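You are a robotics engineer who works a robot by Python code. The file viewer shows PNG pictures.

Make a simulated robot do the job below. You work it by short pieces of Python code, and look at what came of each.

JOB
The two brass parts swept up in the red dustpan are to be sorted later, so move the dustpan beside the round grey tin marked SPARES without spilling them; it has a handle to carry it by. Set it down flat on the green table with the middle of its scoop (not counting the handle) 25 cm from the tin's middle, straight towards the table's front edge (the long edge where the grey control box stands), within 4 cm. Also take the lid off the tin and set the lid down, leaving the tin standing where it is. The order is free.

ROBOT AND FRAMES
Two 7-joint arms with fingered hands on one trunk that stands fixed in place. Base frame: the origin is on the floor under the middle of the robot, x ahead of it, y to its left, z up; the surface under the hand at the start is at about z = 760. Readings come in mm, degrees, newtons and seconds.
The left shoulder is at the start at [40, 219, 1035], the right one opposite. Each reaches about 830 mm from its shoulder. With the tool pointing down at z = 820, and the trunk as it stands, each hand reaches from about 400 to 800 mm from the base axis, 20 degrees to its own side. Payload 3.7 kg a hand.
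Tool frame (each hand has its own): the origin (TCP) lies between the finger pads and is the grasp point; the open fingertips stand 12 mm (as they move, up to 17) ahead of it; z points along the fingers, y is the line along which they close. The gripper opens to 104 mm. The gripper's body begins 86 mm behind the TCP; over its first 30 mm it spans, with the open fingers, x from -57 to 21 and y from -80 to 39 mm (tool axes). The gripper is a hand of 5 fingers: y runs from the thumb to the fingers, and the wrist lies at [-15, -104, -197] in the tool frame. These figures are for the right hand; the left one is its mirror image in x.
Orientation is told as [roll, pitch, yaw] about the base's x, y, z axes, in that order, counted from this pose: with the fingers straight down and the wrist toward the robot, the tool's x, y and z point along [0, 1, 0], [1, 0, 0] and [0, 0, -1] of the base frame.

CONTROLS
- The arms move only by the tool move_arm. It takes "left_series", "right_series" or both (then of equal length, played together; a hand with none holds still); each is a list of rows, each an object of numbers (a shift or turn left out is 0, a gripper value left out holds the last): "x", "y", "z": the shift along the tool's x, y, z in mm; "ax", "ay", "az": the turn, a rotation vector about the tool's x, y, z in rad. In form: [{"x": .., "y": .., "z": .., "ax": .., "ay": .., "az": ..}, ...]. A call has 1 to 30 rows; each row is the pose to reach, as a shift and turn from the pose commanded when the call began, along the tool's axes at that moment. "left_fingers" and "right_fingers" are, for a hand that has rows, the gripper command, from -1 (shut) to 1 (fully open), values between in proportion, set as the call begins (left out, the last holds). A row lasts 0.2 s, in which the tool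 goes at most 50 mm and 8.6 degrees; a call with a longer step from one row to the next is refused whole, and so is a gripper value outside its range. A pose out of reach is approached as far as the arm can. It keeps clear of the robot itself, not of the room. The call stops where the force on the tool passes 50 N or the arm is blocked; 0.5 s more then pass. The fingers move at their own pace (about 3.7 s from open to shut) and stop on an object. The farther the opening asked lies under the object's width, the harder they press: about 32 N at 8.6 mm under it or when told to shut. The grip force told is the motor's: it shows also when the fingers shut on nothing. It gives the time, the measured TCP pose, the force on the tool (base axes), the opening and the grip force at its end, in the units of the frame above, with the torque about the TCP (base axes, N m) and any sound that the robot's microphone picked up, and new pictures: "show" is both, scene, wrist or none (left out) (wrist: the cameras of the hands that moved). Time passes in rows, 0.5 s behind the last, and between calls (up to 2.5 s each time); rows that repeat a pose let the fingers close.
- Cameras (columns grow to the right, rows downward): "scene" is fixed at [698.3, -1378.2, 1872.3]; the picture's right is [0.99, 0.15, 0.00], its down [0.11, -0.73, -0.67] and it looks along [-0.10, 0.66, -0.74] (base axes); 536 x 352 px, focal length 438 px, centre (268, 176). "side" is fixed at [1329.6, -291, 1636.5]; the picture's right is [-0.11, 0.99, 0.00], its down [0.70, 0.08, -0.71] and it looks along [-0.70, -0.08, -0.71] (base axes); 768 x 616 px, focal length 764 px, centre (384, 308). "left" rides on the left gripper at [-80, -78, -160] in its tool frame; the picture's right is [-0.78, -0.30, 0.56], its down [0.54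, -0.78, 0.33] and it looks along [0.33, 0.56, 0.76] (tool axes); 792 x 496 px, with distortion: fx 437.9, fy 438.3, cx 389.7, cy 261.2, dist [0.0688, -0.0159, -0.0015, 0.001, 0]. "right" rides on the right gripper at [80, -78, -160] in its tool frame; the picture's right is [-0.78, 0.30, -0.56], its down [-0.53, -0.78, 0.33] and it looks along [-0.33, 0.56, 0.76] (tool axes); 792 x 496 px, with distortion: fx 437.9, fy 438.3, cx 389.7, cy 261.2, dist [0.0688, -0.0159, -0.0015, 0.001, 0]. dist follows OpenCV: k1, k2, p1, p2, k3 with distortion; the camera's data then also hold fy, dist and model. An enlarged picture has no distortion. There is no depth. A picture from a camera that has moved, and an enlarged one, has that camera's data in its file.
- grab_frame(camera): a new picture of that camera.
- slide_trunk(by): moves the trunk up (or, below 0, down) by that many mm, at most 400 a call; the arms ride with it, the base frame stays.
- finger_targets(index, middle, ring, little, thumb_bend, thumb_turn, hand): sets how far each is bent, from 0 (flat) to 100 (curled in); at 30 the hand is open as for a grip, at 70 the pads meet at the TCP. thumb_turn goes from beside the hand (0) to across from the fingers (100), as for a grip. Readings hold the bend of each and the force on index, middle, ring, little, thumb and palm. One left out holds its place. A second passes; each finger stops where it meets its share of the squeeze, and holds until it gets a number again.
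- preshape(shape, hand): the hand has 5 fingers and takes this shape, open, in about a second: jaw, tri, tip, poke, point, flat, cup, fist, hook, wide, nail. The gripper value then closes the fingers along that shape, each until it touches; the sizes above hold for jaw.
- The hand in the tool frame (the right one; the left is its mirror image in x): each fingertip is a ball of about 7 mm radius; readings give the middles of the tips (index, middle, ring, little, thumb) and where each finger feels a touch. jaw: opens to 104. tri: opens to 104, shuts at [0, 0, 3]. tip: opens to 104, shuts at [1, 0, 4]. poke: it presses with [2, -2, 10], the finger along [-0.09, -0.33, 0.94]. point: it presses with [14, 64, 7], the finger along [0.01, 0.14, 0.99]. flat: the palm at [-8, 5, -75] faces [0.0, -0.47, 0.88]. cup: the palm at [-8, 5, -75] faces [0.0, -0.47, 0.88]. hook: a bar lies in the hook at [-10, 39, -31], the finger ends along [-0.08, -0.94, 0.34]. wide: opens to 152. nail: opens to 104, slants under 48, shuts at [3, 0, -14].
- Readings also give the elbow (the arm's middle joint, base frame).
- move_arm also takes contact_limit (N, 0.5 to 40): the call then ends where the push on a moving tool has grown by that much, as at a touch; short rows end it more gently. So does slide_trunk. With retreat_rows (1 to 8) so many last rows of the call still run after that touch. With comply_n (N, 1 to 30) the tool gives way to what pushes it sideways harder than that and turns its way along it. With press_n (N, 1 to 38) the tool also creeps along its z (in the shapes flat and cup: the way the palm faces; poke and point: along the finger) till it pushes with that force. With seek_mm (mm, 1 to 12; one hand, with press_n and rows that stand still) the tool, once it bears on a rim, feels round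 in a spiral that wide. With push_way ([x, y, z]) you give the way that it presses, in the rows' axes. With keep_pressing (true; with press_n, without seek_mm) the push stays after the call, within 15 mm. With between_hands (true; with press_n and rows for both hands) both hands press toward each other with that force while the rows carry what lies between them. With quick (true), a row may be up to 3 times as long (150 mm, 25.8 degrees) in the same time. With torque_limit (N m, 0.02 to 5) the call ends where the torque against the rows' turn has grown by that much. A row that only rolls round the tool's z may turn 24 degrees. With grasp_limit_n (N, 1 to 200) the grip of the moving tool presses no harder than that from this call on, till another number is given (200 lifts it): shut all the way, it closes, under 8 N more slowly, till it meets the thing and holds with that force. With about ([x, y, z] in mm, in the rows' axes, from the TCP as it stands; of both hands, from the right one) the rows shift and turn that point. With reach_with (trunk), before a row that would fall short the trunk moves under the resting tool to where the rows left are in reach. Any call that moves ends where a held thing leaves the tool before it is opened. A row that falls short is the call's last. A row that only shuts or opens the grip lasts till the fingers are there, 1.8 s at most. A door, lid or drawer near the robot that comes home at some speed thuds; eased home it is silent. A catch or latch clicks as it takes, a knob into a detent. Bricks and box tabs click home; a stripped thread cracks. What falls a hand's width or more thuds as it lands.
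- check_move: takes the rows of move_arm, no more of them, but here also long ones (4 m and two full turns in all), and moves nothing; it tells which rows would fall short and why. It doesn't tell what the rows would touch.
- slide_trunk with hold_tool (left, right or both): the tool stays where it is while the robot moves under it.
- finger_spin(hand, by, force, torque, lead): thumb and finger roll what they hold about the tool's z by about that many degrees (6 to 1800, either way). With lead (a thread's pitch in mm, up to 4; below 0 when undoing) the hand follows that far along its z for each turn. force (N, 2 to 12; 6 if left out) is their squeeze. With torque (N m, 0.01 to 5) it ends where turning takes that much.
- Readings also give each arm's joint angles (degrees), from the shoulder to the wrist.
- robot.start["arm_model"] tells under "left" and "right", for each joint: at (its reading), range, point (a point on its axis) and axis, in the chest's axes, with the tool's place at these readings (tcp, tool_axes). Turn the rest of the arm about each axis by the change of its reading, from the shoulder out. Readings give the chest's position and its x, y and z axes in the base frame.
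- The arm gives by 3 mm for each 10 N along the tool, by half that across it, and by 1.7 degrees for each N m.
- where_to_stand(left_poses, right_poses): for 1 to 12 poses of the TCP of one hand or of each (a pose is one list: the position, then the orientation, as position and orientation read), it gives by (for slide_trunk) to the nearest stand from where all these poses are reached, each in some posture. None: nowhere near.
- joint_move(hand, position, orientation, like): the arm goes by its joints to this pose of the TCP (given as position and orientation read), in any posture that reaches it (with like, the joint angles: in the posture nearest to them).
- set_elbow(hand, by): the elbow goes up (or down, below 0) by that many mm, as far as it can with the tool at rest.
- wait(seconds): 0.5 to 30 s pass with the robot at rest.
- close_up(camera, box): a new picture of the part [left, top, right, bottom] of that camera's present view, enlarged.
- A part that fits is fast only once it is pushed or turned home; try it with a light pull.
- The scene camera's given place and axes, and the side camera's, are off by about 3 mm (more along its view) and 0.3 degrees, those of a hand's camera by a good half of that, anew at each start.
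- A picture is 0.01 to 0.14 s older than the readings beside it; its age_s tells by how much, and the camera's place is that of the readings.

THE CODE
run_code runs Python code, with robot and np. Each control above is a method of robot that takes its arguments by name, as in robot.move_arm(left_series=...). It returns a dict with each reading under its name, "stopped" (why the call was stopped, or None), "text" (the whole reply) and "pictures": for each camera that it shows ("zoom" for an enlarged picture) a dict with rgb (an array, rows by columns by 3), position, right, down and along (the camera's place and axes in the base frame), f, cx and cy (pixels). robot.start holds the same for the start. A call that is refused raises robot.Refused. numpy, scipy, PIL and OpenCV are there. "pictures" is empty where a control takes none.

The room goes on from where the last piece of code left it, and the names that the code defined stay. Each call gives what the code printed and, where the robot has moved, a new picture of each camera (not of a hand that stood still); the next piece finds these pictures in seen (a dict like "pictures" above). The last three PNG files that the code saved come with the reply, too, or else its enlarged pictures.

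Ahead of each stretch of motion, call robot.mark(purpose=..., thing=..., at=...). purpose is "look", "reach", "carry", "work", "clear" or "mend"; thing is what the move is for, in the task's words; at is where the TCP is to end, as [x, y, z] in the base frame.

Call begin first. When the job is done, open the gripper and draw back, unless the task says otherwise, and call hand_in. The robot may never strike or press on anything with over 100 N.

Request:
begin()

```text
The code runs in /workdir/runs/start0.
time: 0.0
left_position: [513.9, -19.5, 1061.7]
left_orientation: [-0.1, 0.1, 0.1]
left_wrist_force: [-0.2, 0.2, 0.0]
left_moment: [-0.02, 0.03, -0.04]
left_grip_width: 103.6
left_grip_force: 0.2
left_shape: jaw
left_bend: [30.0, 30.0, 30.0, 30.0, 30.0, 97.0]
left_finger forces: [0.0, 0.1, 0.0, 0.0, 0.0, 0.1]
left_fingertips: [[-6.3, 57.5, 3.2], [11.0, 58.7, 4.2], [28.2, 60.1, -0.1], [43.2, 57.6, -18.4], [0.5, -59.1, 1.6]]
left_joint angles: [101.3, 6.8, -60.8, 82.1, 59.5, -109.4, 63.3]
left_elbow: [348.4, 238.6, 1105.5]
right_position: [331.1, -365.1, 1105.8]
right_orientation: [0.0, 0.0, 0.0]
right_wrist_force: [-0.6, 0.5, -1.0]
right_moment: [0.01, 0.02, -0.03]
right_grip_width: 103.8
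right_grip_force: 0.1
right_shape: jaw
right_bend: [30.0, 30.0, 30.0, 30.0, 30.0, 97.0]
right_finger forces: [0.0, 0.1, 0.0, 0.0, 0.0, 0.1]
right_fingertips: [[6.0, 57.0, 3.4], [-11.8, 59.7, 4.3], [-27.8, 59.0, -0.7], [-43.0, 58.1, -19.3], [-0.1, -58.7, 1.8]]
right_joint angles: [103.0, 75.7, -41.4, 114.8, 95.4, -115.3, 37.7]
right_elbow: [128.6, -521.5, 1070.0]
trunk travel left (down, up): [-272.0, 200.0]
chest position: [1.7, -1.9, 1035.2]
chest axes: [[1.0, 0.0002, -0.0012], [-0.0002, 1.0, 0.002], [0.0012, -0.0019, 1.0]]
at 0 s; pictures: scene, right, left, side
```

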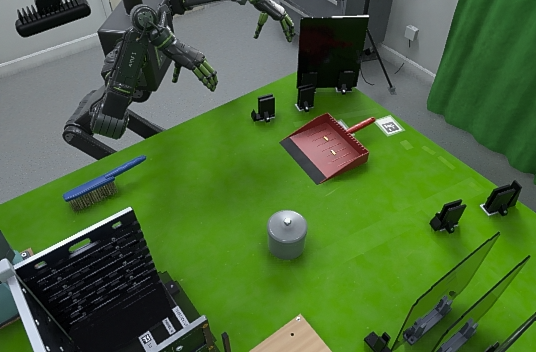

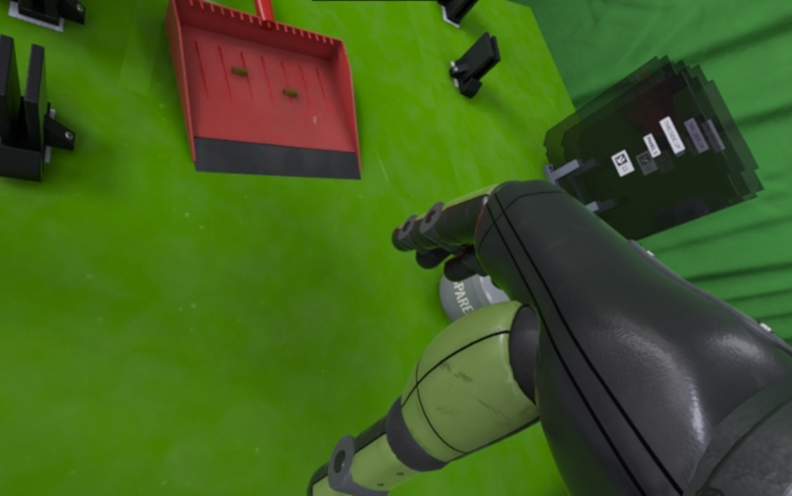

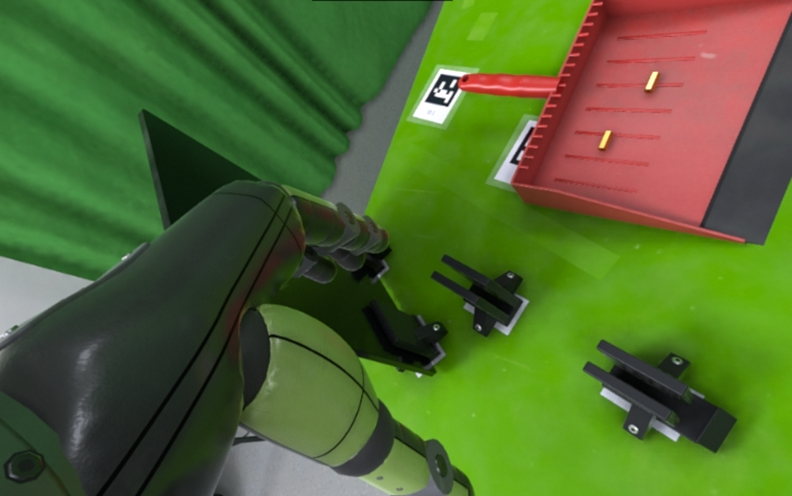

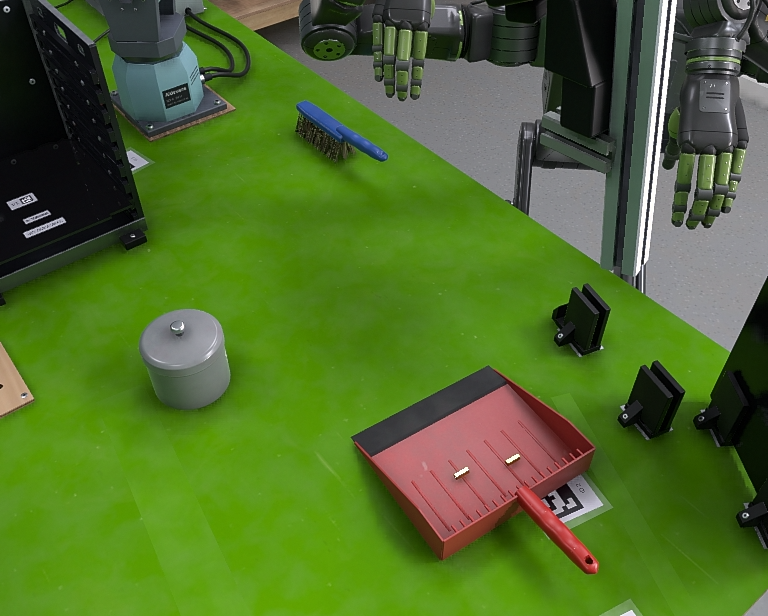

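```python
import numpy as np, cv2
from PIL import Image
S=robot.start
print(S.keys())
for k,p in S['pictures'].items():
    print(k,{a:(b if a!='rgb' else b.shape) for a,b in p.items()})
print(S['arm_model'])
def save(p,name,scale=1):
    im=Image.fromarray(np.asarray(p['rgb'] if isinstance(p,dict) else p).astype(np.uint8))
    if scale!=1: im=im.resize((int(im.width*scale),int(im.height*scale)),Image.LANCZOS)
    im.save(name)
save(S['pictures']['scene'],'scene.png',3)
save(S['pictures']['side'],'side.png',2)
```

```text
dict_keys(['stopped', 'text', 'time', 'left_position', 'left_orientation', 'left_wrist_force', 'left_moment', 'left_grip_width', 'left_grip_force', 'left_shape', 'left_bend', 'left_finger forces', 'left_fingertips', 'left_joint angles', 'left_elbow', 'right_position', 'right_orientation', 'right_wrist_force', 'right_moment', 'right_grip_width', 'right_grip_force', 'right_shape', 'right_bend', 'right_finger forces', 'right_fingertips', 'right_joint angles', 'right_elbow', 'trunk travel left (down, up)', 'chest position', 'chest axes', 'pictures', 'arm_model'])
scene {'position': array([  698.3, -1378.2,  1872.3]), 'right': array([0.9893, 0.1461, 0.    ]), 'down': array([ 0.1082, -0.7325, -0.6721]), 'along': array([-0.0982,  0.6649, -0.7404]), 'f': 438.4, 'cx': 268.0, 'cy': 176.0, 'age_s': 0.024, 'rgb': (352, 536, 3)}
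right {'position': array([ 253.2, -284.1, 1265.6]), 'right': array([ 0.2955, -0.7761,  0.5571]), 'down': array([-0.7763, -0.535 , -0.3336]), 'along': array([ 0.5569, -0.3339, -0.7605]), 'f': 437.9, 'cx': 389.7, 'cy': 261.2, 'fy': 438.3, 'dist': array([ 0.0688, -0.0159, -0.0015,  0.001 ,  0.    ]), 'model': 'radial', 'age_s': 0.036, 'rgb': (496, 792, 3)}
left {'position': array([ 437.9,  -99.2, 1224. ]), 'right': array([-0.2992, -0.7759, -0.5554]), 'down': array([-0.777 ,  0.5359, -0.3301]), 'along': array([ 0.5538,  0.3328, -0.7633]), 'f': 437.9, 'cx': 389.7, 'cy': 261.2, 'fy': 438.3, 'dist': array([ 0.0688, -0.0159, -0.0015,  0.001 ,  0.    ]), 'model': 'radial', 'age_s': 0.02, 'rgb': (496, 792, 3)}
side {'position': array([1329.6, -291. , 1636.5]), 'right': array([-0.1146,  0.9934,  0.    ]), 'down': array([ 0.7043,  0.0812, -0.7053]), 'along': array([-0.7006, -0.0808, -0.709 ]), 'f': 764.2, 'cx': 384.0, 'cy': 308.0, 'age_s': 0.021, 'rgb': (616, 768, 3)}
{'left': {'at': [101.31, 6.82, -60.82, 82.09, 59.46, -109.37, 63.34], 'range': [[-66.0, 170.0], [-23.0, 147.0], [-147.0, 147.0], [2.0, 144.0], [-164.0, 164.0], [-115.0, 115.0], [-172.0, 172.0]], 'point': [[38.8, 152.6, 0.3], [38.8, 221.2, 0.2], [131.4, 232.5, 18.8], [347.7, 241.6, 72.3], [380.0, 167.5, 123.7], [407.8, 0.0, 227.7], [440.8, -0.1, 183.8]], 'axis': [[0.0, -1.0, 0.002], [-0.1973, 0.0019, 0.9804], [-0.9734, -0.1191, -0.1956], [0.2289, -0.4858, -0.8436], [-0.1394, 0.8413, -0.5223], [-0.7134, -0.4511, -0.5363], [-0.6017, 0.0021, 0.7987]], 'slides': [False, False, False, False, False, False, False], 'tcp': [512.2, -15.5, 30.5], 'tool_axes': [[-0.0009, 1.0, -0.0032], [1.0, 0.0009, -0.0001], [-0.0001, -0.0032, -1.0]]}, 'right': {'at': [103.04, 75.73, -41.44, 114.76, 95.41, -115.32, 37.72], 'range': [[-66.0, 170.0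], [-23.0, 147.0], [-147.0, 147.0], [2.0, 144.0], [-164.0, 164.0], [-115.0, 115.0], [-172.0, 172.0]], 'point': [[38.8, -148.6, 0.9], [38.8, -217.1, 1.1], [61.7, -309.3, 6.6], [124.1, -521.2, 36.9], [161.5, -485.4, 117.5], [223.7, -374.8, 270.9], [256.9, -374.9, 227.1]], 'axis': [[0.0, -1.0, 0.002], [0.2268, -0.0019, -0.9739], [0.2401, -0.969, 0.0578], [-0.8577, -0.1839, 0.4801], [0.3123, 0.5555, 0.7706], [0.4874, -0.79, 0.3719], [0.6035, -0.003, -0.7973]], 'slides': [False, False, False, False, False, False, False], 'tcp': [328.5, -360.5, 73.9], 'tool_axes': [[0.0005, 1.0, -0.0034], [1.0, -0.0005, 0.0021], [0.0021, -0.0034, -1.0]]}}
at 0 s; pictures: scene.png, side.png
```

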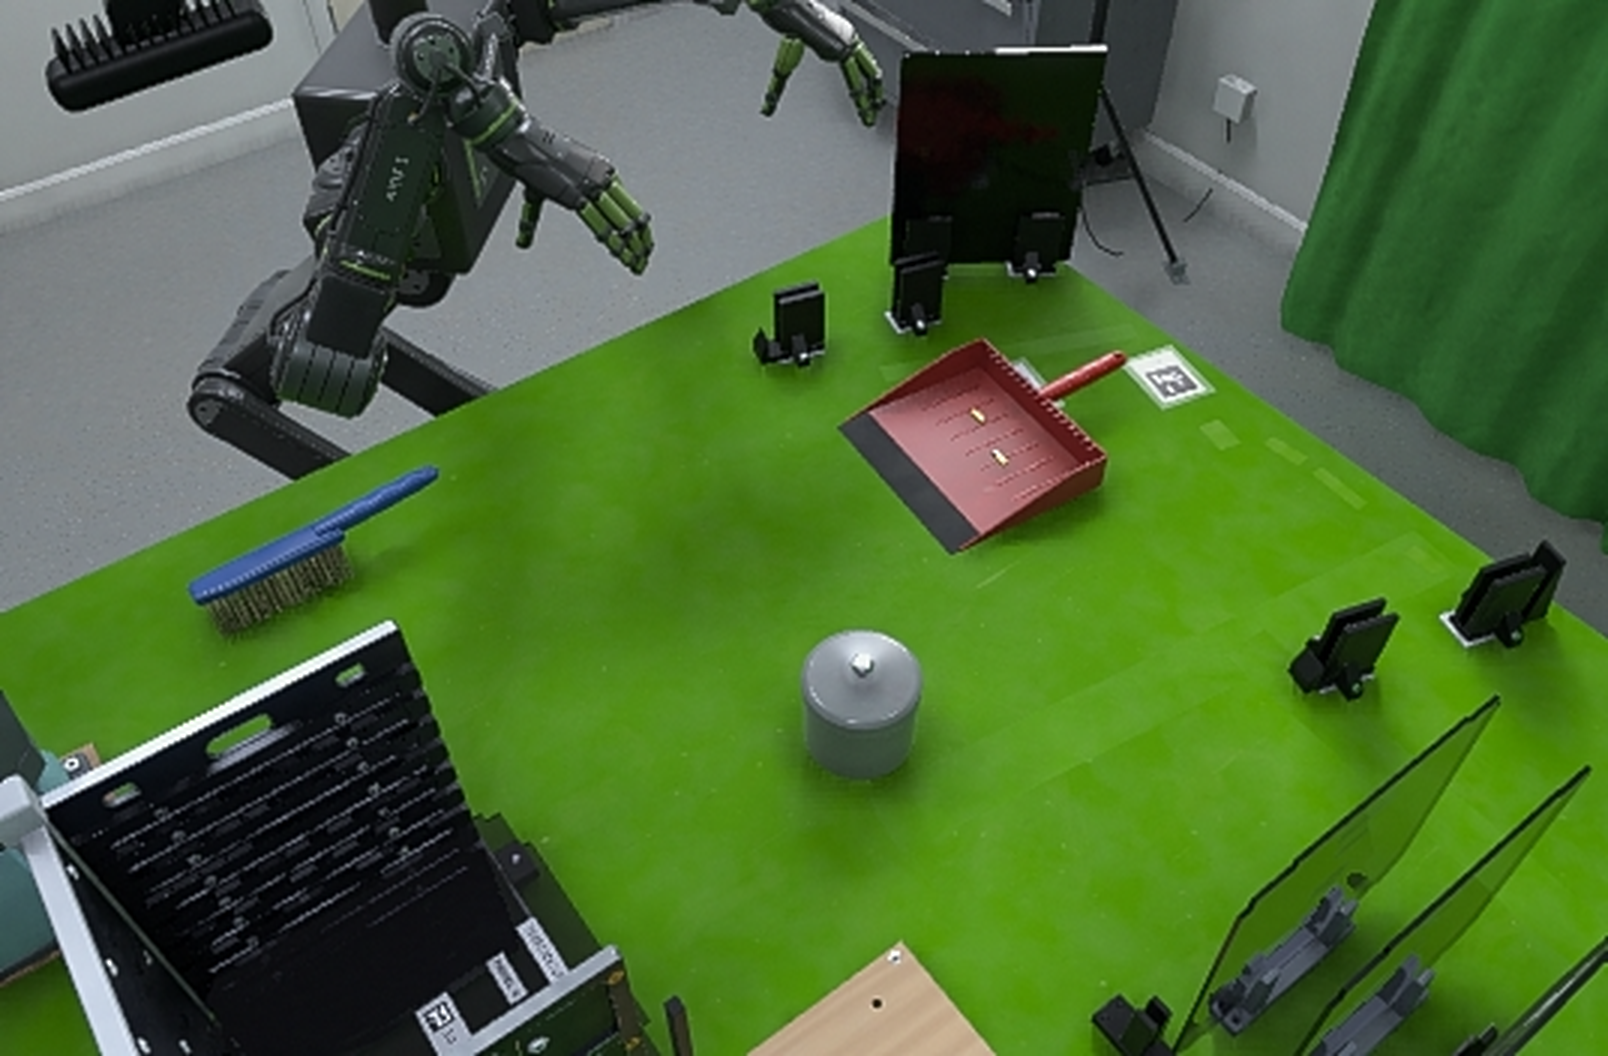

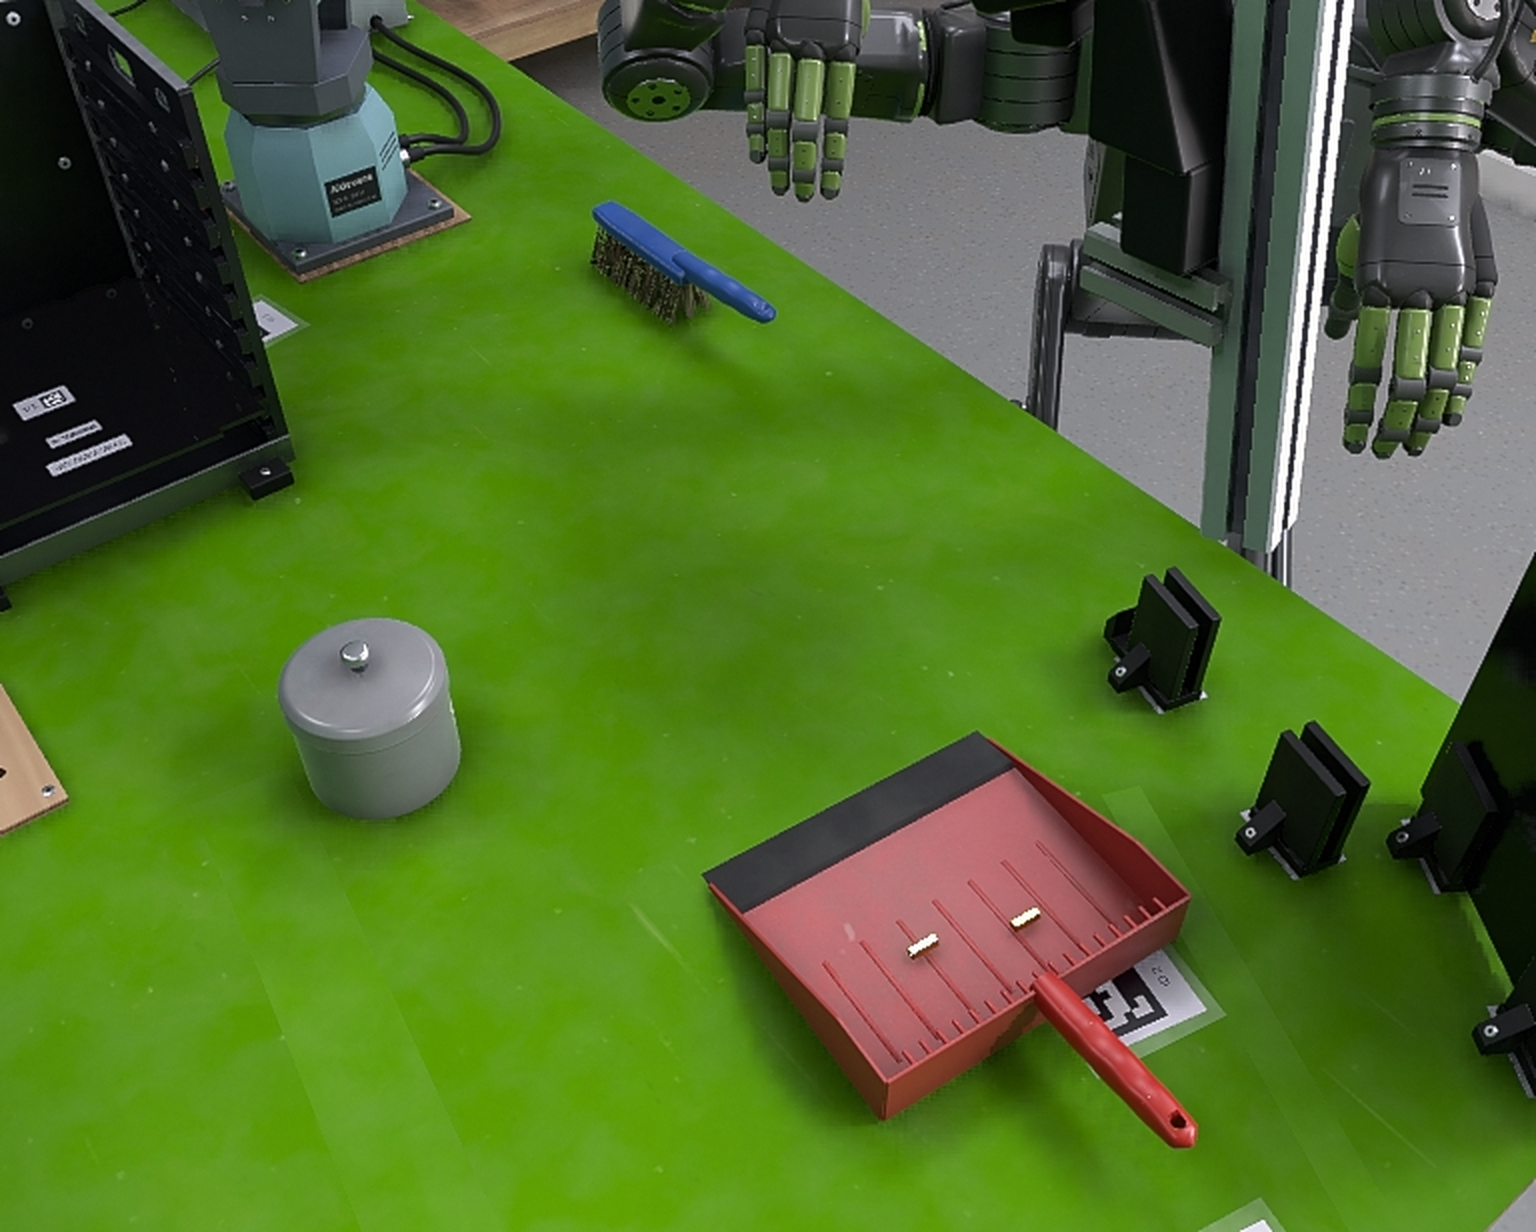

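```python
Z={}
def zoom(name,cam,box):
    r=robot.close_up(camera=cam,box=box)
    p=r['pictures']['zoom']; Z[name]=p
    save(p,name+'.png'); print(name,p['rgb'].shape,p['f'],p['cx'],p['cy'])
    return p
zoom('box_side','side',[100,0,300,160])
zoom('tin_side','side',[120,295,260,420])
zoom('tin_scene','scene',[245,198,335,268])
```

```text
box_side (616, 768, 3) 2934.5 1090.6 1182.7
tin_side (616, 768, 3) 3766.0 1340.0 64.1
tin_scene (352, 536, 3) 2204.8 157.4 -110.6
at 0 s; pictures: box_side.png, tin_side.png, tin_scene.png
```

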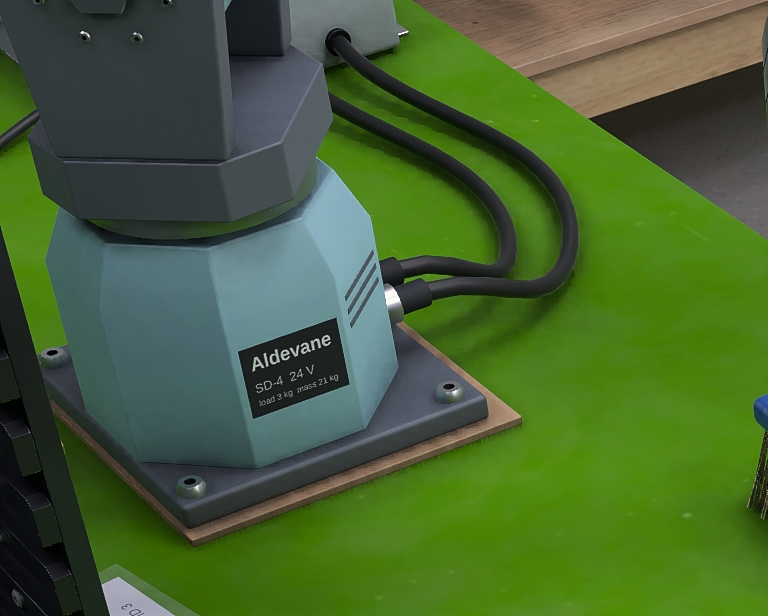

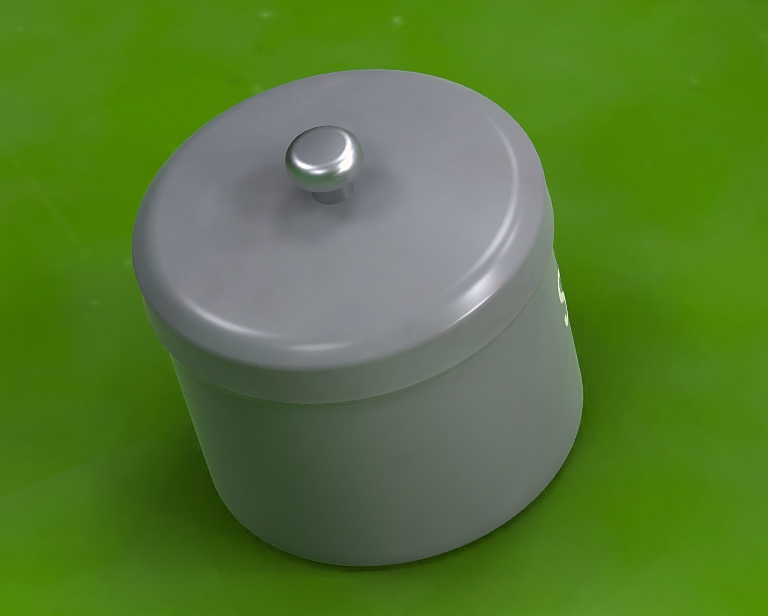

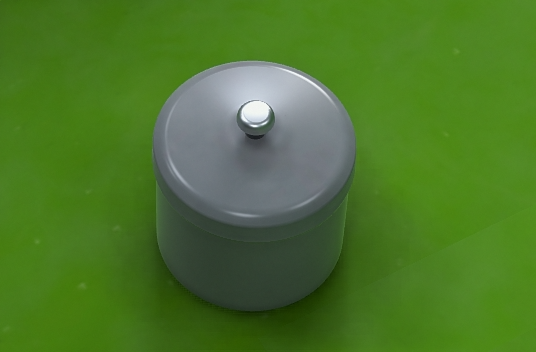

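```python
zoom('pan_side','side',[335,355,625,588])
zoom('pan_scene','scene',[268,104,392,190])
zoom('pan_left','left',[440,0,792,260])
```

```text
pan_side (616, 768, 3) 2020.4 130.2 -124.3
pan_scene (352, 536, 3) 1794.6 14.2 294.7
pan_left (498, 792, 3) 859.5 -2.2 499.4
at 0 s; pictures: pan_side.png, pan_scene.png, pan_left.png
```

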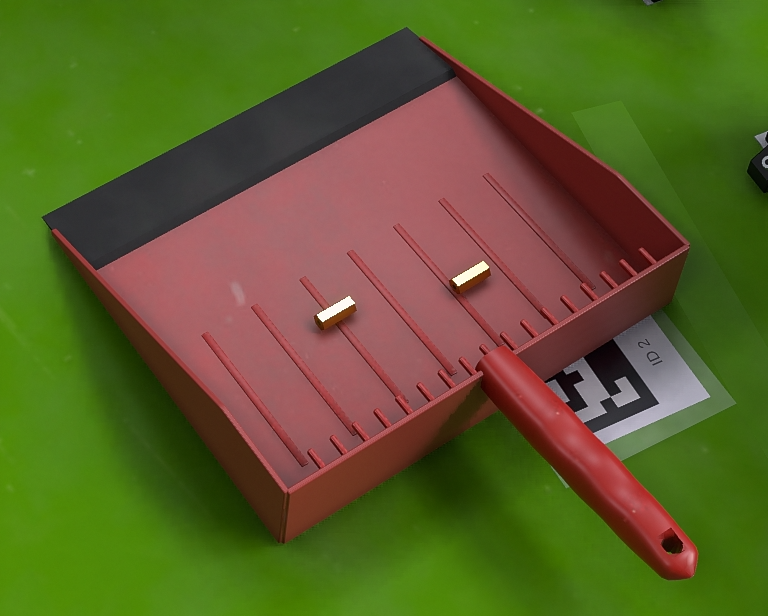

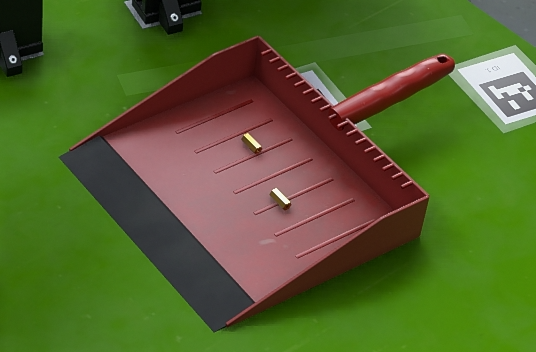

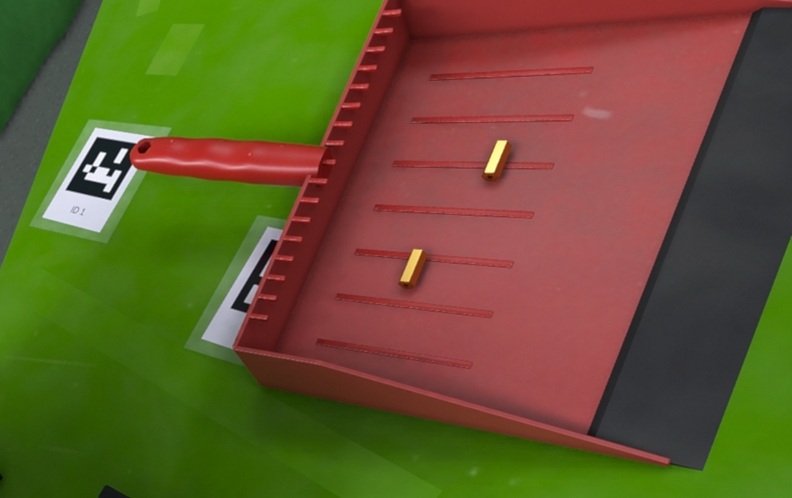

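```python
np.set_printoptions(precision=1,suppress=True)
def ray(p,uv):
    u,v=uv
    if p.get('dist') is not None:
        K=np.array([[p['f'],0,p['cx']],[0,p.get('fy',p['f']),p['cy']],[0,0,1]])
        x,y=cv2.undistortPoints(np.array([[[u,v]]],float),K,np.array(p['dist']))[0,0]
    else:
        x=(u-p['cx'])/p['f']; y=(v-p['cy'])/p['f']
    d=np.array(p['along'])+x*np.array(p['right'])+y*np.array(p['down'])
    return np.array(p['position'],float),d/np.linalg.norm(d)
def onz(p,uv,z):
    o,d=ray(p,uv); return o+d*(z-o[2])/d[2]
def tri(*obs):
    A=np.zeros((3,3));b=np.zeros(3);R=[]
    for p,uv in obs:
        o,d=ray(p,uv);M=np.eye(3)-np.outer(d,d);A+=M;b+=M@o;R.append((o,M))
    X=np.linalg.solve(A,b)
    return X,[round(float(np.linalg.norm(M@(X-o))),1) for o,M in R]
def proj(p,X):
    X=np.atleast_2d(X)-np.array(p['position'])
    c=np.stack([X@p['right'],X@p['down'],X@p['along']],1)
    K=np.array([[p['f'],0,p['cx']],[0,p.get('fy',p['f']),p['cy']],[0,0,1]])
    dist=np.array(p['dist']) if p.get('dist') is not None else np.zeros(5)
    return cv2.projectPoints(c,np.zeros(3),np.zeros(3),K,dist)[0][:,0]
a,b,c=Z['pan_side'],Z['pan_scene'],Z['pan_left']
print({k:v for k,v in c.items() if k!='rgb'})
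P={}
P['lipA']=tri((a,(407,28)),(b,(59,157)),(c,(703,469)))
P['lipB']=tri((a,(42,217)),(b,(213,331)))
P['backA_top']=tri((a,(689,245)),(b,(259,37)),(c,(235,348)))
P['backB_top']=tri((a,(287,490)),(b,(429,196)))
P['backB_bot']=tri((a,(283,543)),(b,(420,238)))
P['hole']=tri((a,(673,543)),(b,(442,59)),(c,(144,147)))
P['tip']=tri((a,(688,573)),(b,(454,61)),(c,(130,155)))
P['root']=tri((a,(492,360)),(b,(336,110)),(c,(325,163)))
P['brass1']=tri((a,(335,313)),(b,(281,198)),(c,(497,160)))
P['brass2']=tri((a,(470,277)),(b,(252,143)),(c,(413,268)))
P['knob']=tri((Z['tin_side'],(322,146)),(Z['tin_scene'],(256,111)))
for k,v in P.items(): print(k,v)
sd=S['pictures']['side'];sc=S['pictures']['scene']
for z in (760,):
    E=[onz(sd,(u/2,v/2),z) for u,v in [(510,62),(1030,412),(1456,700)]]+[onz(sc,(u/3,v/3),z) for u,v in [(0,611),(490,394),(888,216)]]
    print(np.array(E))
    E2=[onz(sc,(u/3,v/3),z) for u,v in [(1075,265),(1600,632)]]
    print(np.array(E2))
```

```text
{'position': array([ 437.9,  -99.2, 1224. ]), 'right': array([-0.3, -0.8, -0.6]), 'down': array([-0.8,  0.5, -0.3]), 'along': array([ 0.6,  0.3, -0.8]), 'f': 859.5, 'cx': -2.2, 'cy': 499.4, 'age_s': 0.02}
lipA (array([ 567.6, -219.9,  766.4]), [3.7, 3.6, 2.9])
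lipB (array([ 720.8, -405.2,  767.5]), [3.6, 3.6])
backA_top (array([732.9, -85. , 812.7]), [2.7, 4.4, 3.9])
backB_top (array([ 887., -271.,  816.]), [2.6, 2.6])
backB_bot (array([ 887.4, -270.5,  765.9]), [1.8, 1.8])
hole (array([ 896.4, -106.9,  824.7]), [2.9, 4.7, 4.0])
tip (array([907.2, -98.8, 817.6]), [2.2, 4.3, 3.3])
root (array([ 805.6, -180. ,  813.1]), [5.4, 7.4, 5.8])
brass1 (array([ 765.2, -252.5,  774.2]), [3.6, 4.6, 4.0])
brass2 (array([ 736.5, -186.1,  774.2]), [3.5, 4.4, 3.7])
knob (array([ 647.9, -650.5,  885.5]), [2.9, 2.9])
[[-481.1 -828.3  760. ]
 [ 168.9 -178.9  760. ]
 [ 493.3  143.7  760. ]
 [-290.8 -626.   760. ]
 [ 126.5 -211.7  760. ]
 [ 582.1  245.4  760. ]]
[[ 852.5  166.3  760. ]
 [1411.9 -403.5  760. ]]
at 0 s; pictures: none, as the robot has not moved
```

```python
zoom('pan_right','right',[130,0,420,190])
zoom('rh_side','side',[340,0,470,110])
zoom('rh_scene','scene',[130,10,240,98])
```

```text
pan_right (498, 792, 3) 1178.4 697.4 684.7
rh_side (616, 768, 3) 4279.5 266.4 1724.8
rh_scene (352, 536, 3) 1753.8 600.0 664.0
at 0 s; pictures: pan_right.png, rh_side.png, rh_scene.png
```

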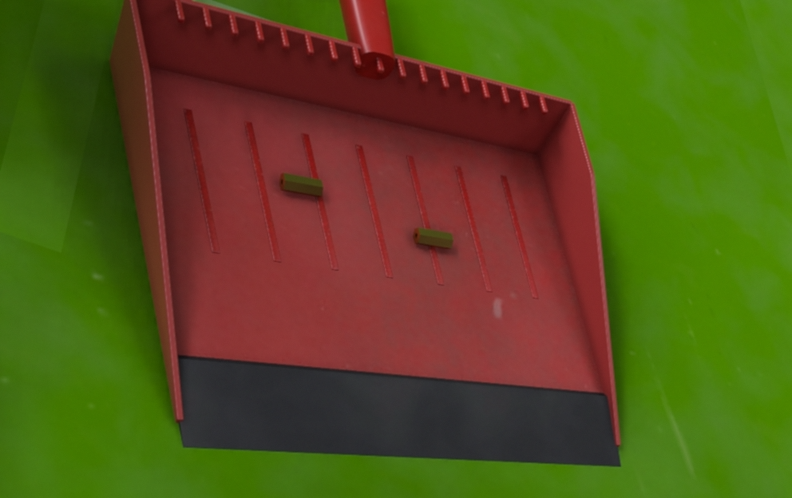

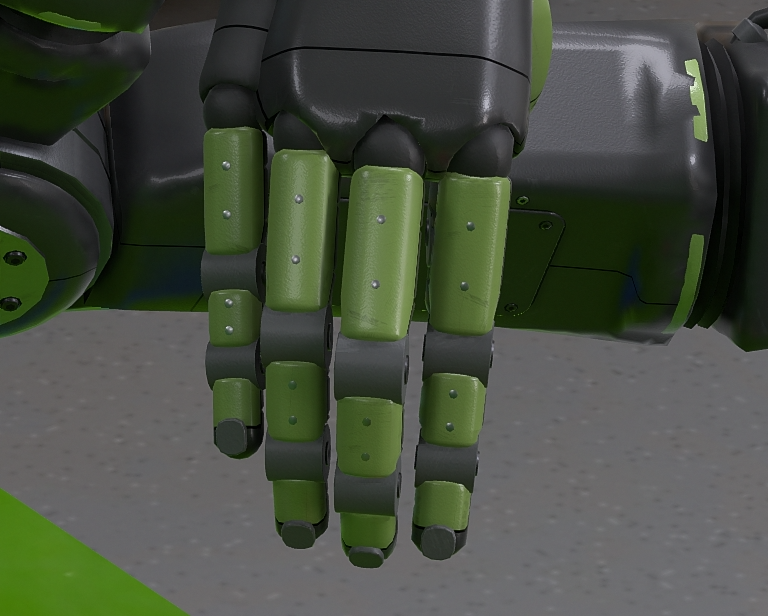

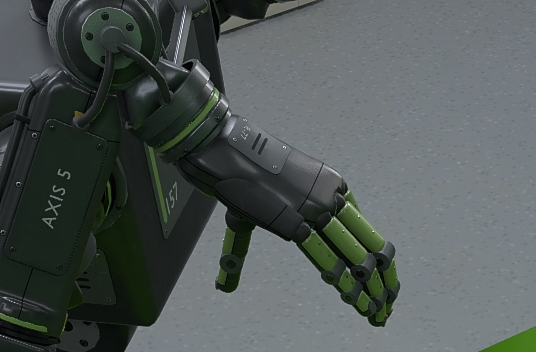

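```python
zoom('lh_side','side',[630,120,768,235])
zoom('lh_scene','scene',[228,0,318,58])
zoom('handle_side','side',[492,475,620,580])
```

```text
lh_side (616, 768, 3) 4093.5 -1288.9 1007.0
lh_scene (352, 536, 3) 2611.2 238.2 1048.2
handle_side (616, 768, 3) 4483.3 -625.1 -979.7
at 0 s; pictures: lh_side.png, lh_scene.png, handle_side.png
```

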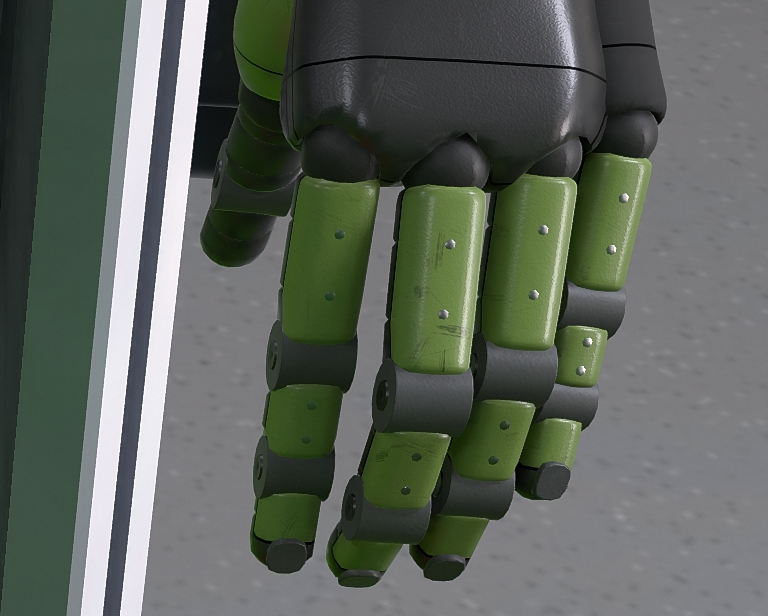

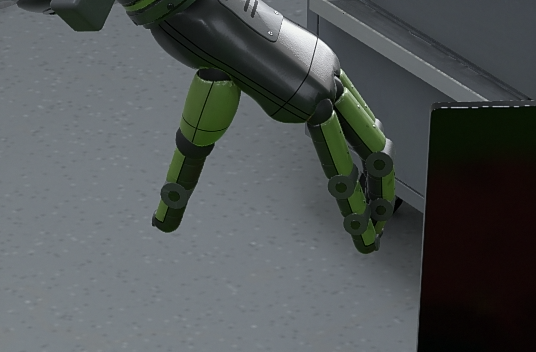

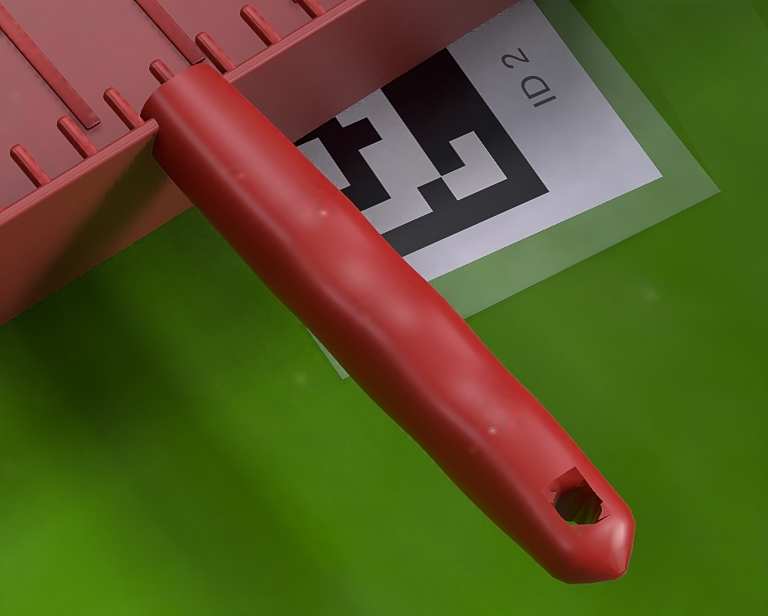

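```python
zoom('cl_side','side',[535,270,768,460])
zoom('cl_scene','scene',[240,60,365,135])
zoom('cl_left','left',[400,240,760,470])
```

```text
cl_side (616, 768, 3) 2477.6 -477.0 123.2
cl_scene (352, 536, 3) 1880.1 120.1 512.6
cl_left (498, 792, 3) 960.1 -5.1 46.4
at 0 s; pictures: cl_side.png, cl_scene.png, cl_left.png
```

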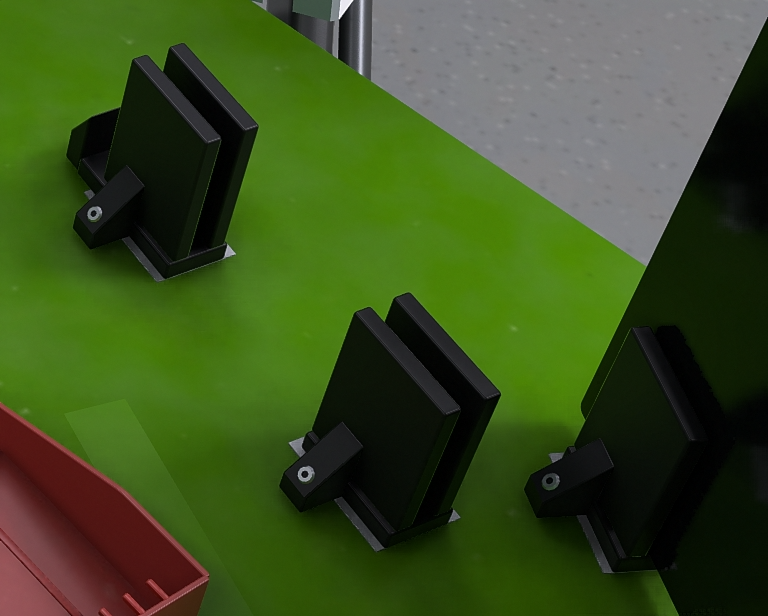

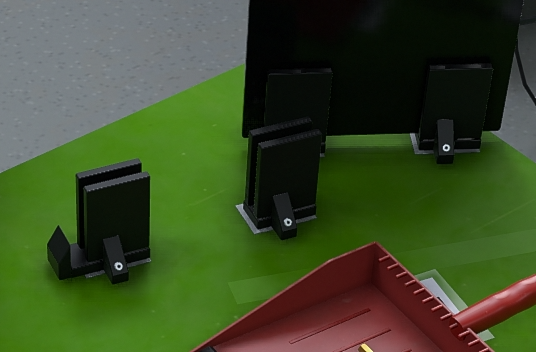

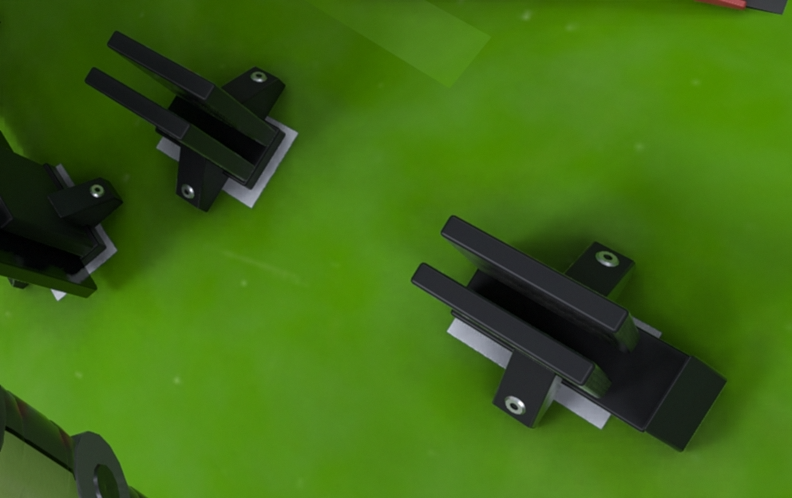

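```python
zoom('handle_left','left',[400,30,590,150])
zoom('handle_scene','scene',[325,95,415,154])
zoom('tin_right','right',[380,190,580,330])
```

```text
handle_left (498, 792, 3) 1855.1 -41.5 959.3
handle_scene (352, 536, 3) 2611.2 -339.5 482.7
tin_right (498, 792, 3) 1562.4 78.3 253.1
at 0 s; pictures: handle_left.png, handle_scene.png, tin_right.png
```

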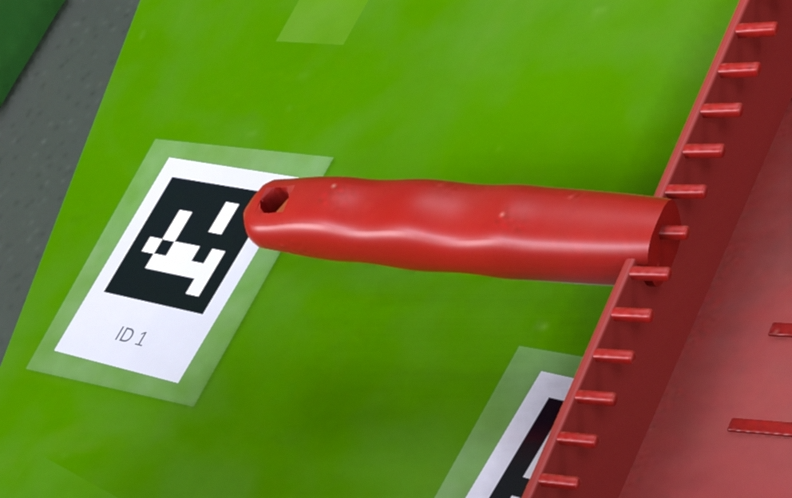

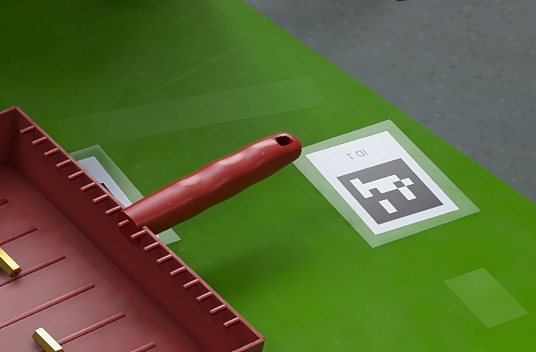

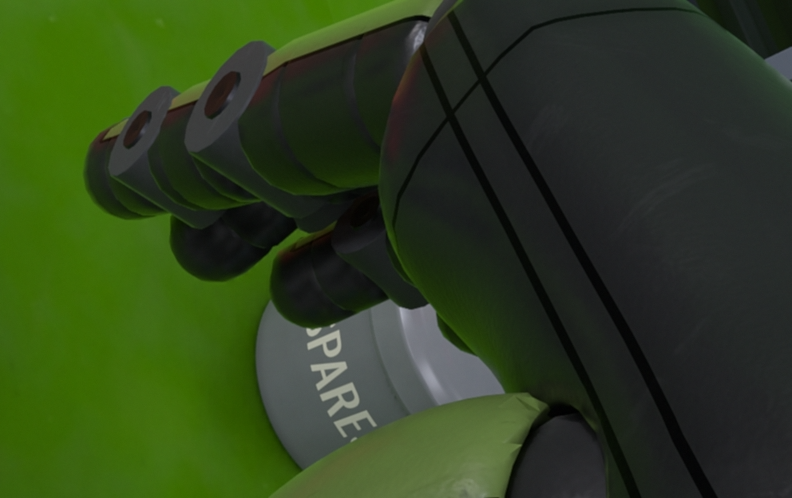

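```python
from scipy.spatial.transform import Rotation as Rot
from scipy.optimize import least_squares
R0=np.array([[0,1,0],[1,0,0],[0,0,-1.]]).T
def Rof(o): return Rot.from_euler('xyz',o,degrees=True).as_matrix()@R0
def oof(R): return Rot.from_matrix(R@R0.T).as_euler('xyz',degrees=True)
camof=lambda n:n.split('_')[-1]
OBS={
'lipA':[('pan_side',(407,28)),('pan_scene',(59,157)),('pan_left',(703,469)),('pan_right',(183,446))],
'lipB':[('pan_side',(42,217)),('pan_scene',(213,331)),('pan_right',(620,466))],
'backA_top':[('pan_side',(689,245)),('pan_scene',(259,37)),('pan_left',(235,348))],
'backB_top':[('pan_side',(287,490)),('pan_scene',(429,196)),('pan_right',(573,102))],
'backB_bot':[('pan_side',(283,543)),('pan_scene',(420,238))],
'hole':[('handle_side',(577,499)),('handle_scene',(283,140)),('handle_left',(274,199))],
'speck1':[('handle_side',(324,212)),('handle_left',(502,215))],
'brass1':[('pan_side',(335,313)),('pan_scene',(281,198)),('pan_left',(497,160)),('pan_right',(433,238))],
'brass2':[('pan_side',(470,277)),('pan_scene',(252,143)),('pan_left',(413,268)),('pan_right',(302,185))],
'rib1':[('pan_side',(487,175)),('pan_scene',(177,132)),('pan_left',(472,365)),('pan_right',(215,252))],
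'rib7':[('pan_side',(206,334)),('pan_scene',(297,256)),('pan_left',(592,70)),('pan_right',(535,297))],
'scr1':[('cl_side',(94,213)),('cl_scene',(119,266)),('cl_left',(607,258))],
'scr2':[('cl_side',(305,474)),('cl_scene',(288,222)),('cl_left',(258,76))],
'scr3':[('cl_side',(550,481)),('cl_left',(97,190))],
'pad2a':[('cl_side',(288,443)),('cl_left',(298,134)),('cl_scene',(253,235))],
'pad2b':[('cl_side',(461,517)),('cl_left',(157,148))],
'pad1b':[('cl_side',(235,253)),('cl_left',(447,332))],
'm1a':[('handle_scene',(306,155)),('handle_left',(178,382))],
'm1b':[('handle_scene',(386,131)),('handle_left',(55,351))],
'm1c':[('handle_scene',(459,208)),('handle_left',(169,158))],
'm2a':[('handle_side',(662,177)),('handle_scene',(94,156)),('handle_left',(541,372))],
'knob':[('tin_side',(322,146)),('tin_scene',(256,111))],
}
def tipW(r,h,i): return np.array(r[h+'_position'])+Rof(r[h+'_orientation'])@np.array(r[h+'_fingertips'][i])
KN=[(tipW(S,'right',0),'rh_side',(440,530)),(tipW(S,'right',1),'rh_side',(368,538)),(tipW(S,'right',2),'rh_side',(301,520)),(tipW(S,'right',3),'rh_side',(238,433)),
(tipW(S,'left',0),'lh_side',(282,541)),(tipW(S,'left',1),'lh_side',(358,555)),(tipW(S,'left',2),'lh_side',(440,549)),(tipW(S,'left',4),'lh_side',(232,237)),
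(tipW(S,'right',4),'rh_scene',(227,282)),(tipW(S,'left',4),'lh_scene',(167,219)),(tipW(S,'left',0),'lh_scene',(365,241))]
for X,n,uv in KN: print(n,proj(Z[n],X)[0],uv)
cams=['scene','side','left','right']
def corr(p,x):
    q=dict(p);M=np.stack([p['right'],p['down'],p['along']],1)
    M2=M@Rot.from_rotvec(np.radians(x[3:])).as_matrix()
    q['position']=np.array(p['position'])+M@x[:3];q['right'],q['down'],q['along']=M2.T
    return q
names=list(OBS)
X0=np.array([tri(*[(Z[n],uv) for n,uv in OBS[k]])[0] for k in names])
flat=['pad2a','pad2b','pad1b','m1a','m1b','m1c','m2a']
def res(v):
    C={c:v[6*i:6*i+6] for i,c in enumerate(cams)};zt=v[24];X=v[25:].reshape(-1,3);r=[]
    for c in cams:
        s=1 if c in('scene','side') else .6
        r+=list(C[c][:3]/(np.array([2.5,2.5,4])*s))+list(C[c][3:]/(.25*s))
    Q={n:corr(Z[n],C[camof(n)]) for n in Z}
    for k,x in zip(names,X):
        for n,uv in OBS[k]: r+=list((proj(Q[n],x)[0]-uv)/1.2)
        if k in flat: r.append((x[2]-zt)/.5)
    for x,n,uv in KN: r+=list((proj(Q[n],x)[0]-uv)/(5 if 'side' in n else 2.5))
    return np.array(r)
sol=least_squares(res,np.r_[np.zeros(24),760,X0.ravel()])
CC={c:sol.x[6*i:6*i+6] for i,c in enumerate(cams)}
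np.set_printoptions(precision=2,suppress=True)
print(CC,sol.x[24],sol.cost,len(sol.fun))
PP=dict(zip(names,sol.x[25:].reshape(-1,3)))
for k in PP: print(k,PP[k])
ZC={n:corr(Z[n],CC[camof(n)]) for n in Z}
```

```text
rh_side [431.4 527.9] (440, 530)
rh_side [357.6 532.6] (368, 538)
rh_side [292.8 508.7] (301, 520)
rh_side [230.9 433.2] (238, 433)
lh_side [271.  540.8] (282, 541)
lh_side [349.5 553.2] (358, 555)
lh_side [435.2 547.7] (440, 549)
lh_side [227.9 238.8] (232, 237)
rh_scene [226.7 292.9] (227, 282)
lh_scene [165.9 235.1] (167, 219)
lh_scene [362.5 259.5] (365, 241)
{'scene': array([-4.15,  4.17,  8.94,  0.09,  0.37, -0.79]), 'side': array([-13.68,  27.74,  14.43,   1.67,   0.8 ,  -0.26]), 'left': array([ 0.81,  2.73, -5.21,  0.05, -1.12, -0.79]), 'right': array([-0.02, -2.65, -4.86,  0.32,  0.05,  0.2 ])} 780.5823717468196 10859.937519716532 177
lipA [ 569.28 -218.52  770.32]
lipB [ 720.98 -404.82  771.61]
backA_top [733.1  -85.35 815.85]
backB_top [ 887.06 -273.    820.49]
backB_bot [ 887.65 -273.55  775.29]
hole [ 896.85 -109.55  828.17]
speck1 [ 838.18 -153.69  823.43]
brass1 [ 767.18 -251.    778.58]
brass2 [ 737.97 -185.28  778.75]
rib1 [ 669.94 -175.8   774.52]
rib7 [ 784.36 -313.08  774.66]
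scr1 [ 510.83 -113.65  788.01]
scr2 [652.91 -32.71 787.09]
scr3 [642.8   69.58 785.99]
pad2a [623.75 -34.48 776.85]
pad2b [655.51  33.41 777.26]
pad1b [513.09 -47.   778.39]
m1a [919.07 -42.83 777.75]
m1b [971.02 -10.57 778.  ]
m1c [1014.43  -79.13  777.94]
m2a [ 807.   -101.43  797.88]
knob [ 649.28 -646.51  885.45]
at 0 s; pictures: none, as the robot has not moved
```

```python
OBS['m2a']=[('handle_side',(662,177)),('handle_scene',(94,156)),('pan_left',(201,339))]
X0=np.array([tri(*[(Z[n],uv) for n,uv in OBS[k]])[0] for k in names])
sol=least_squares(res,np.r_[np.zeros(24),760,X0.ravel()],loss='soft_l1',f_scale=1.5)
CC={c:sol.x[6*i:6*i+6] for i,c in enumerate(cams)}
print(CC,sol.x[24],sol.cost,len(sol.fun))
PP=dict(zip(names,sol.x[25:].reshape(-1,3)))
ZC={n:corr(Z[n],CC[camof(n)]) for n in Z}
for k in PP: print(k,PP[k],[np.round(proj(ZC[n],PP[k])[0]-uv,1).tolist() for n,uv in OBS[k]])
for X,n,uv in KN: print(n,proj(ZC[n],X)[0]-uv)
```

```text
{'scene': array([-0.01,  2.4 , -1.03, -0.26, -0.03,  0.04]), 'side': array([-1.16, -0.7 , -0.36,  0.02, -0.06,  0.14]), 'left': array([ 0.88, -0.44,  0.55, -0.06, -0.02, -0.17]), 'right': array([ 0.06,  0.48, -0.67, -0.02, -0.01, -0.05])} 761.2507340493606 13.865467260847407 177
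lipA [ 567.31 -223.35  761.46] [[-0.4, -0.3], [-0.1, -0.2], [-0.5, 0.2], [0.3, 0.2]]
lipB [ 719.21 -410.22  761.94] [[0.9, -0.5], [0.8, 0.8], [0.4, 0.3]]
backA_top [732.83 -87.5  807.94] [[-0.7, 0.3], [-0.7, -0.5], [-0.6, 0.1]]
backB_top [ 885.58 -275.18  809.7 ] [[-0.3, 0.1], [-0.1, -0.5], [-0.2, 0.0]]
backB_bot [ 885.5  -274.49  759.3 ] [[-0.5, 0.7], [-1.2, -1.4]]
hole [ 896.79 -109.63  820.16] [[0.2, -0.0], [0.5, -0.3], [0.5, 0.0]]
speck1 [ 837.5  -155.46  816.49] [[0.2, 0.0], [0.3, -0.1]]
brass1 [ 765.48 -256.    769.35] [[0.2, -0.2], [-0.3, 0.9], [-0.2, 0.0], [0.2, -0.2]]
brass2 [ 736.73 -189.36  769.26] [[-0.4, -0.1], [-0.0, 0.4], [0.0, -0.1], [-0.5, -0.4]]
rib1 [ 668.66 -179.97  765.16] [[-1.0, -0.2], [-0.5, 0.2], [-1.1, 0.0], [-0.1, 0.0]]
rib7 [ 782.31 -319.14  765.56] [[-0.1, -0.3], [-0.3, 0.5], [-0.7, -0.3], [-0.1, 0.2]]
scr1 [ 510.12 -116.76  778.49] [[0.5, 0.5], [-0.2, -0.6], [0.6, -0.2]]
scr2 [653.48 -34.29 778.1 ] [[0.4, 0.0], [0.2, -0.2], [0.5, -0.1]]
scr3 [645.28  69.18 777.7 ] [[-0.2, 0.0], [-0.2, 0.1]]
pad2a [623.45 -34.89 761.04] [[0.1, -0.4], [0.6, -0.1], [1.3, -1.2]]
pad2b [656.14  34.52 761.27] [[-0.6, 0.1], [-0.7, 0.3]]
pad1b [512.81 -48.26 761.47] [[0.5, 0.9], [0.7, 0.2]]
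m1a [922.02 -51.77 761.27] [[-0.1, 0.2], [-0.1, 0.0]]
m1b [973.99 -20.01 761.26] [[0.1, -0.0], [0.1, 0.0]]
m1c [1016.61  -89.7   761.37] [[-0.1, 0.6], [-0.2, 0.1]]
m2a [787.23 -72.33 761.06] [[0.3, -0.3], [0.4, 0.2], [0.2, -0.6]]
knob [ 646.2  -656.14  882.43] [[0.1, -0.2], [0.3, 0.3]]
rh_side [-2.27  2.3 ]
rh_side [-4.01 -0.81]
rh_side [-1.82 -6.46]
rh_side [-0.89  5.21]
lh_side [-2.6  0.4]
lh_side [ 0.02 -1.37]
lh_side [ 3.7  -1.14]
lh_side [3.11 2.2 ]
rh_scene [ 0.36 -0.11]
lh_scene [-0.34 -0.45]
lh_scene [-1.62  1.77]
at 0 s; pictures: none, as the robot has not moved
```

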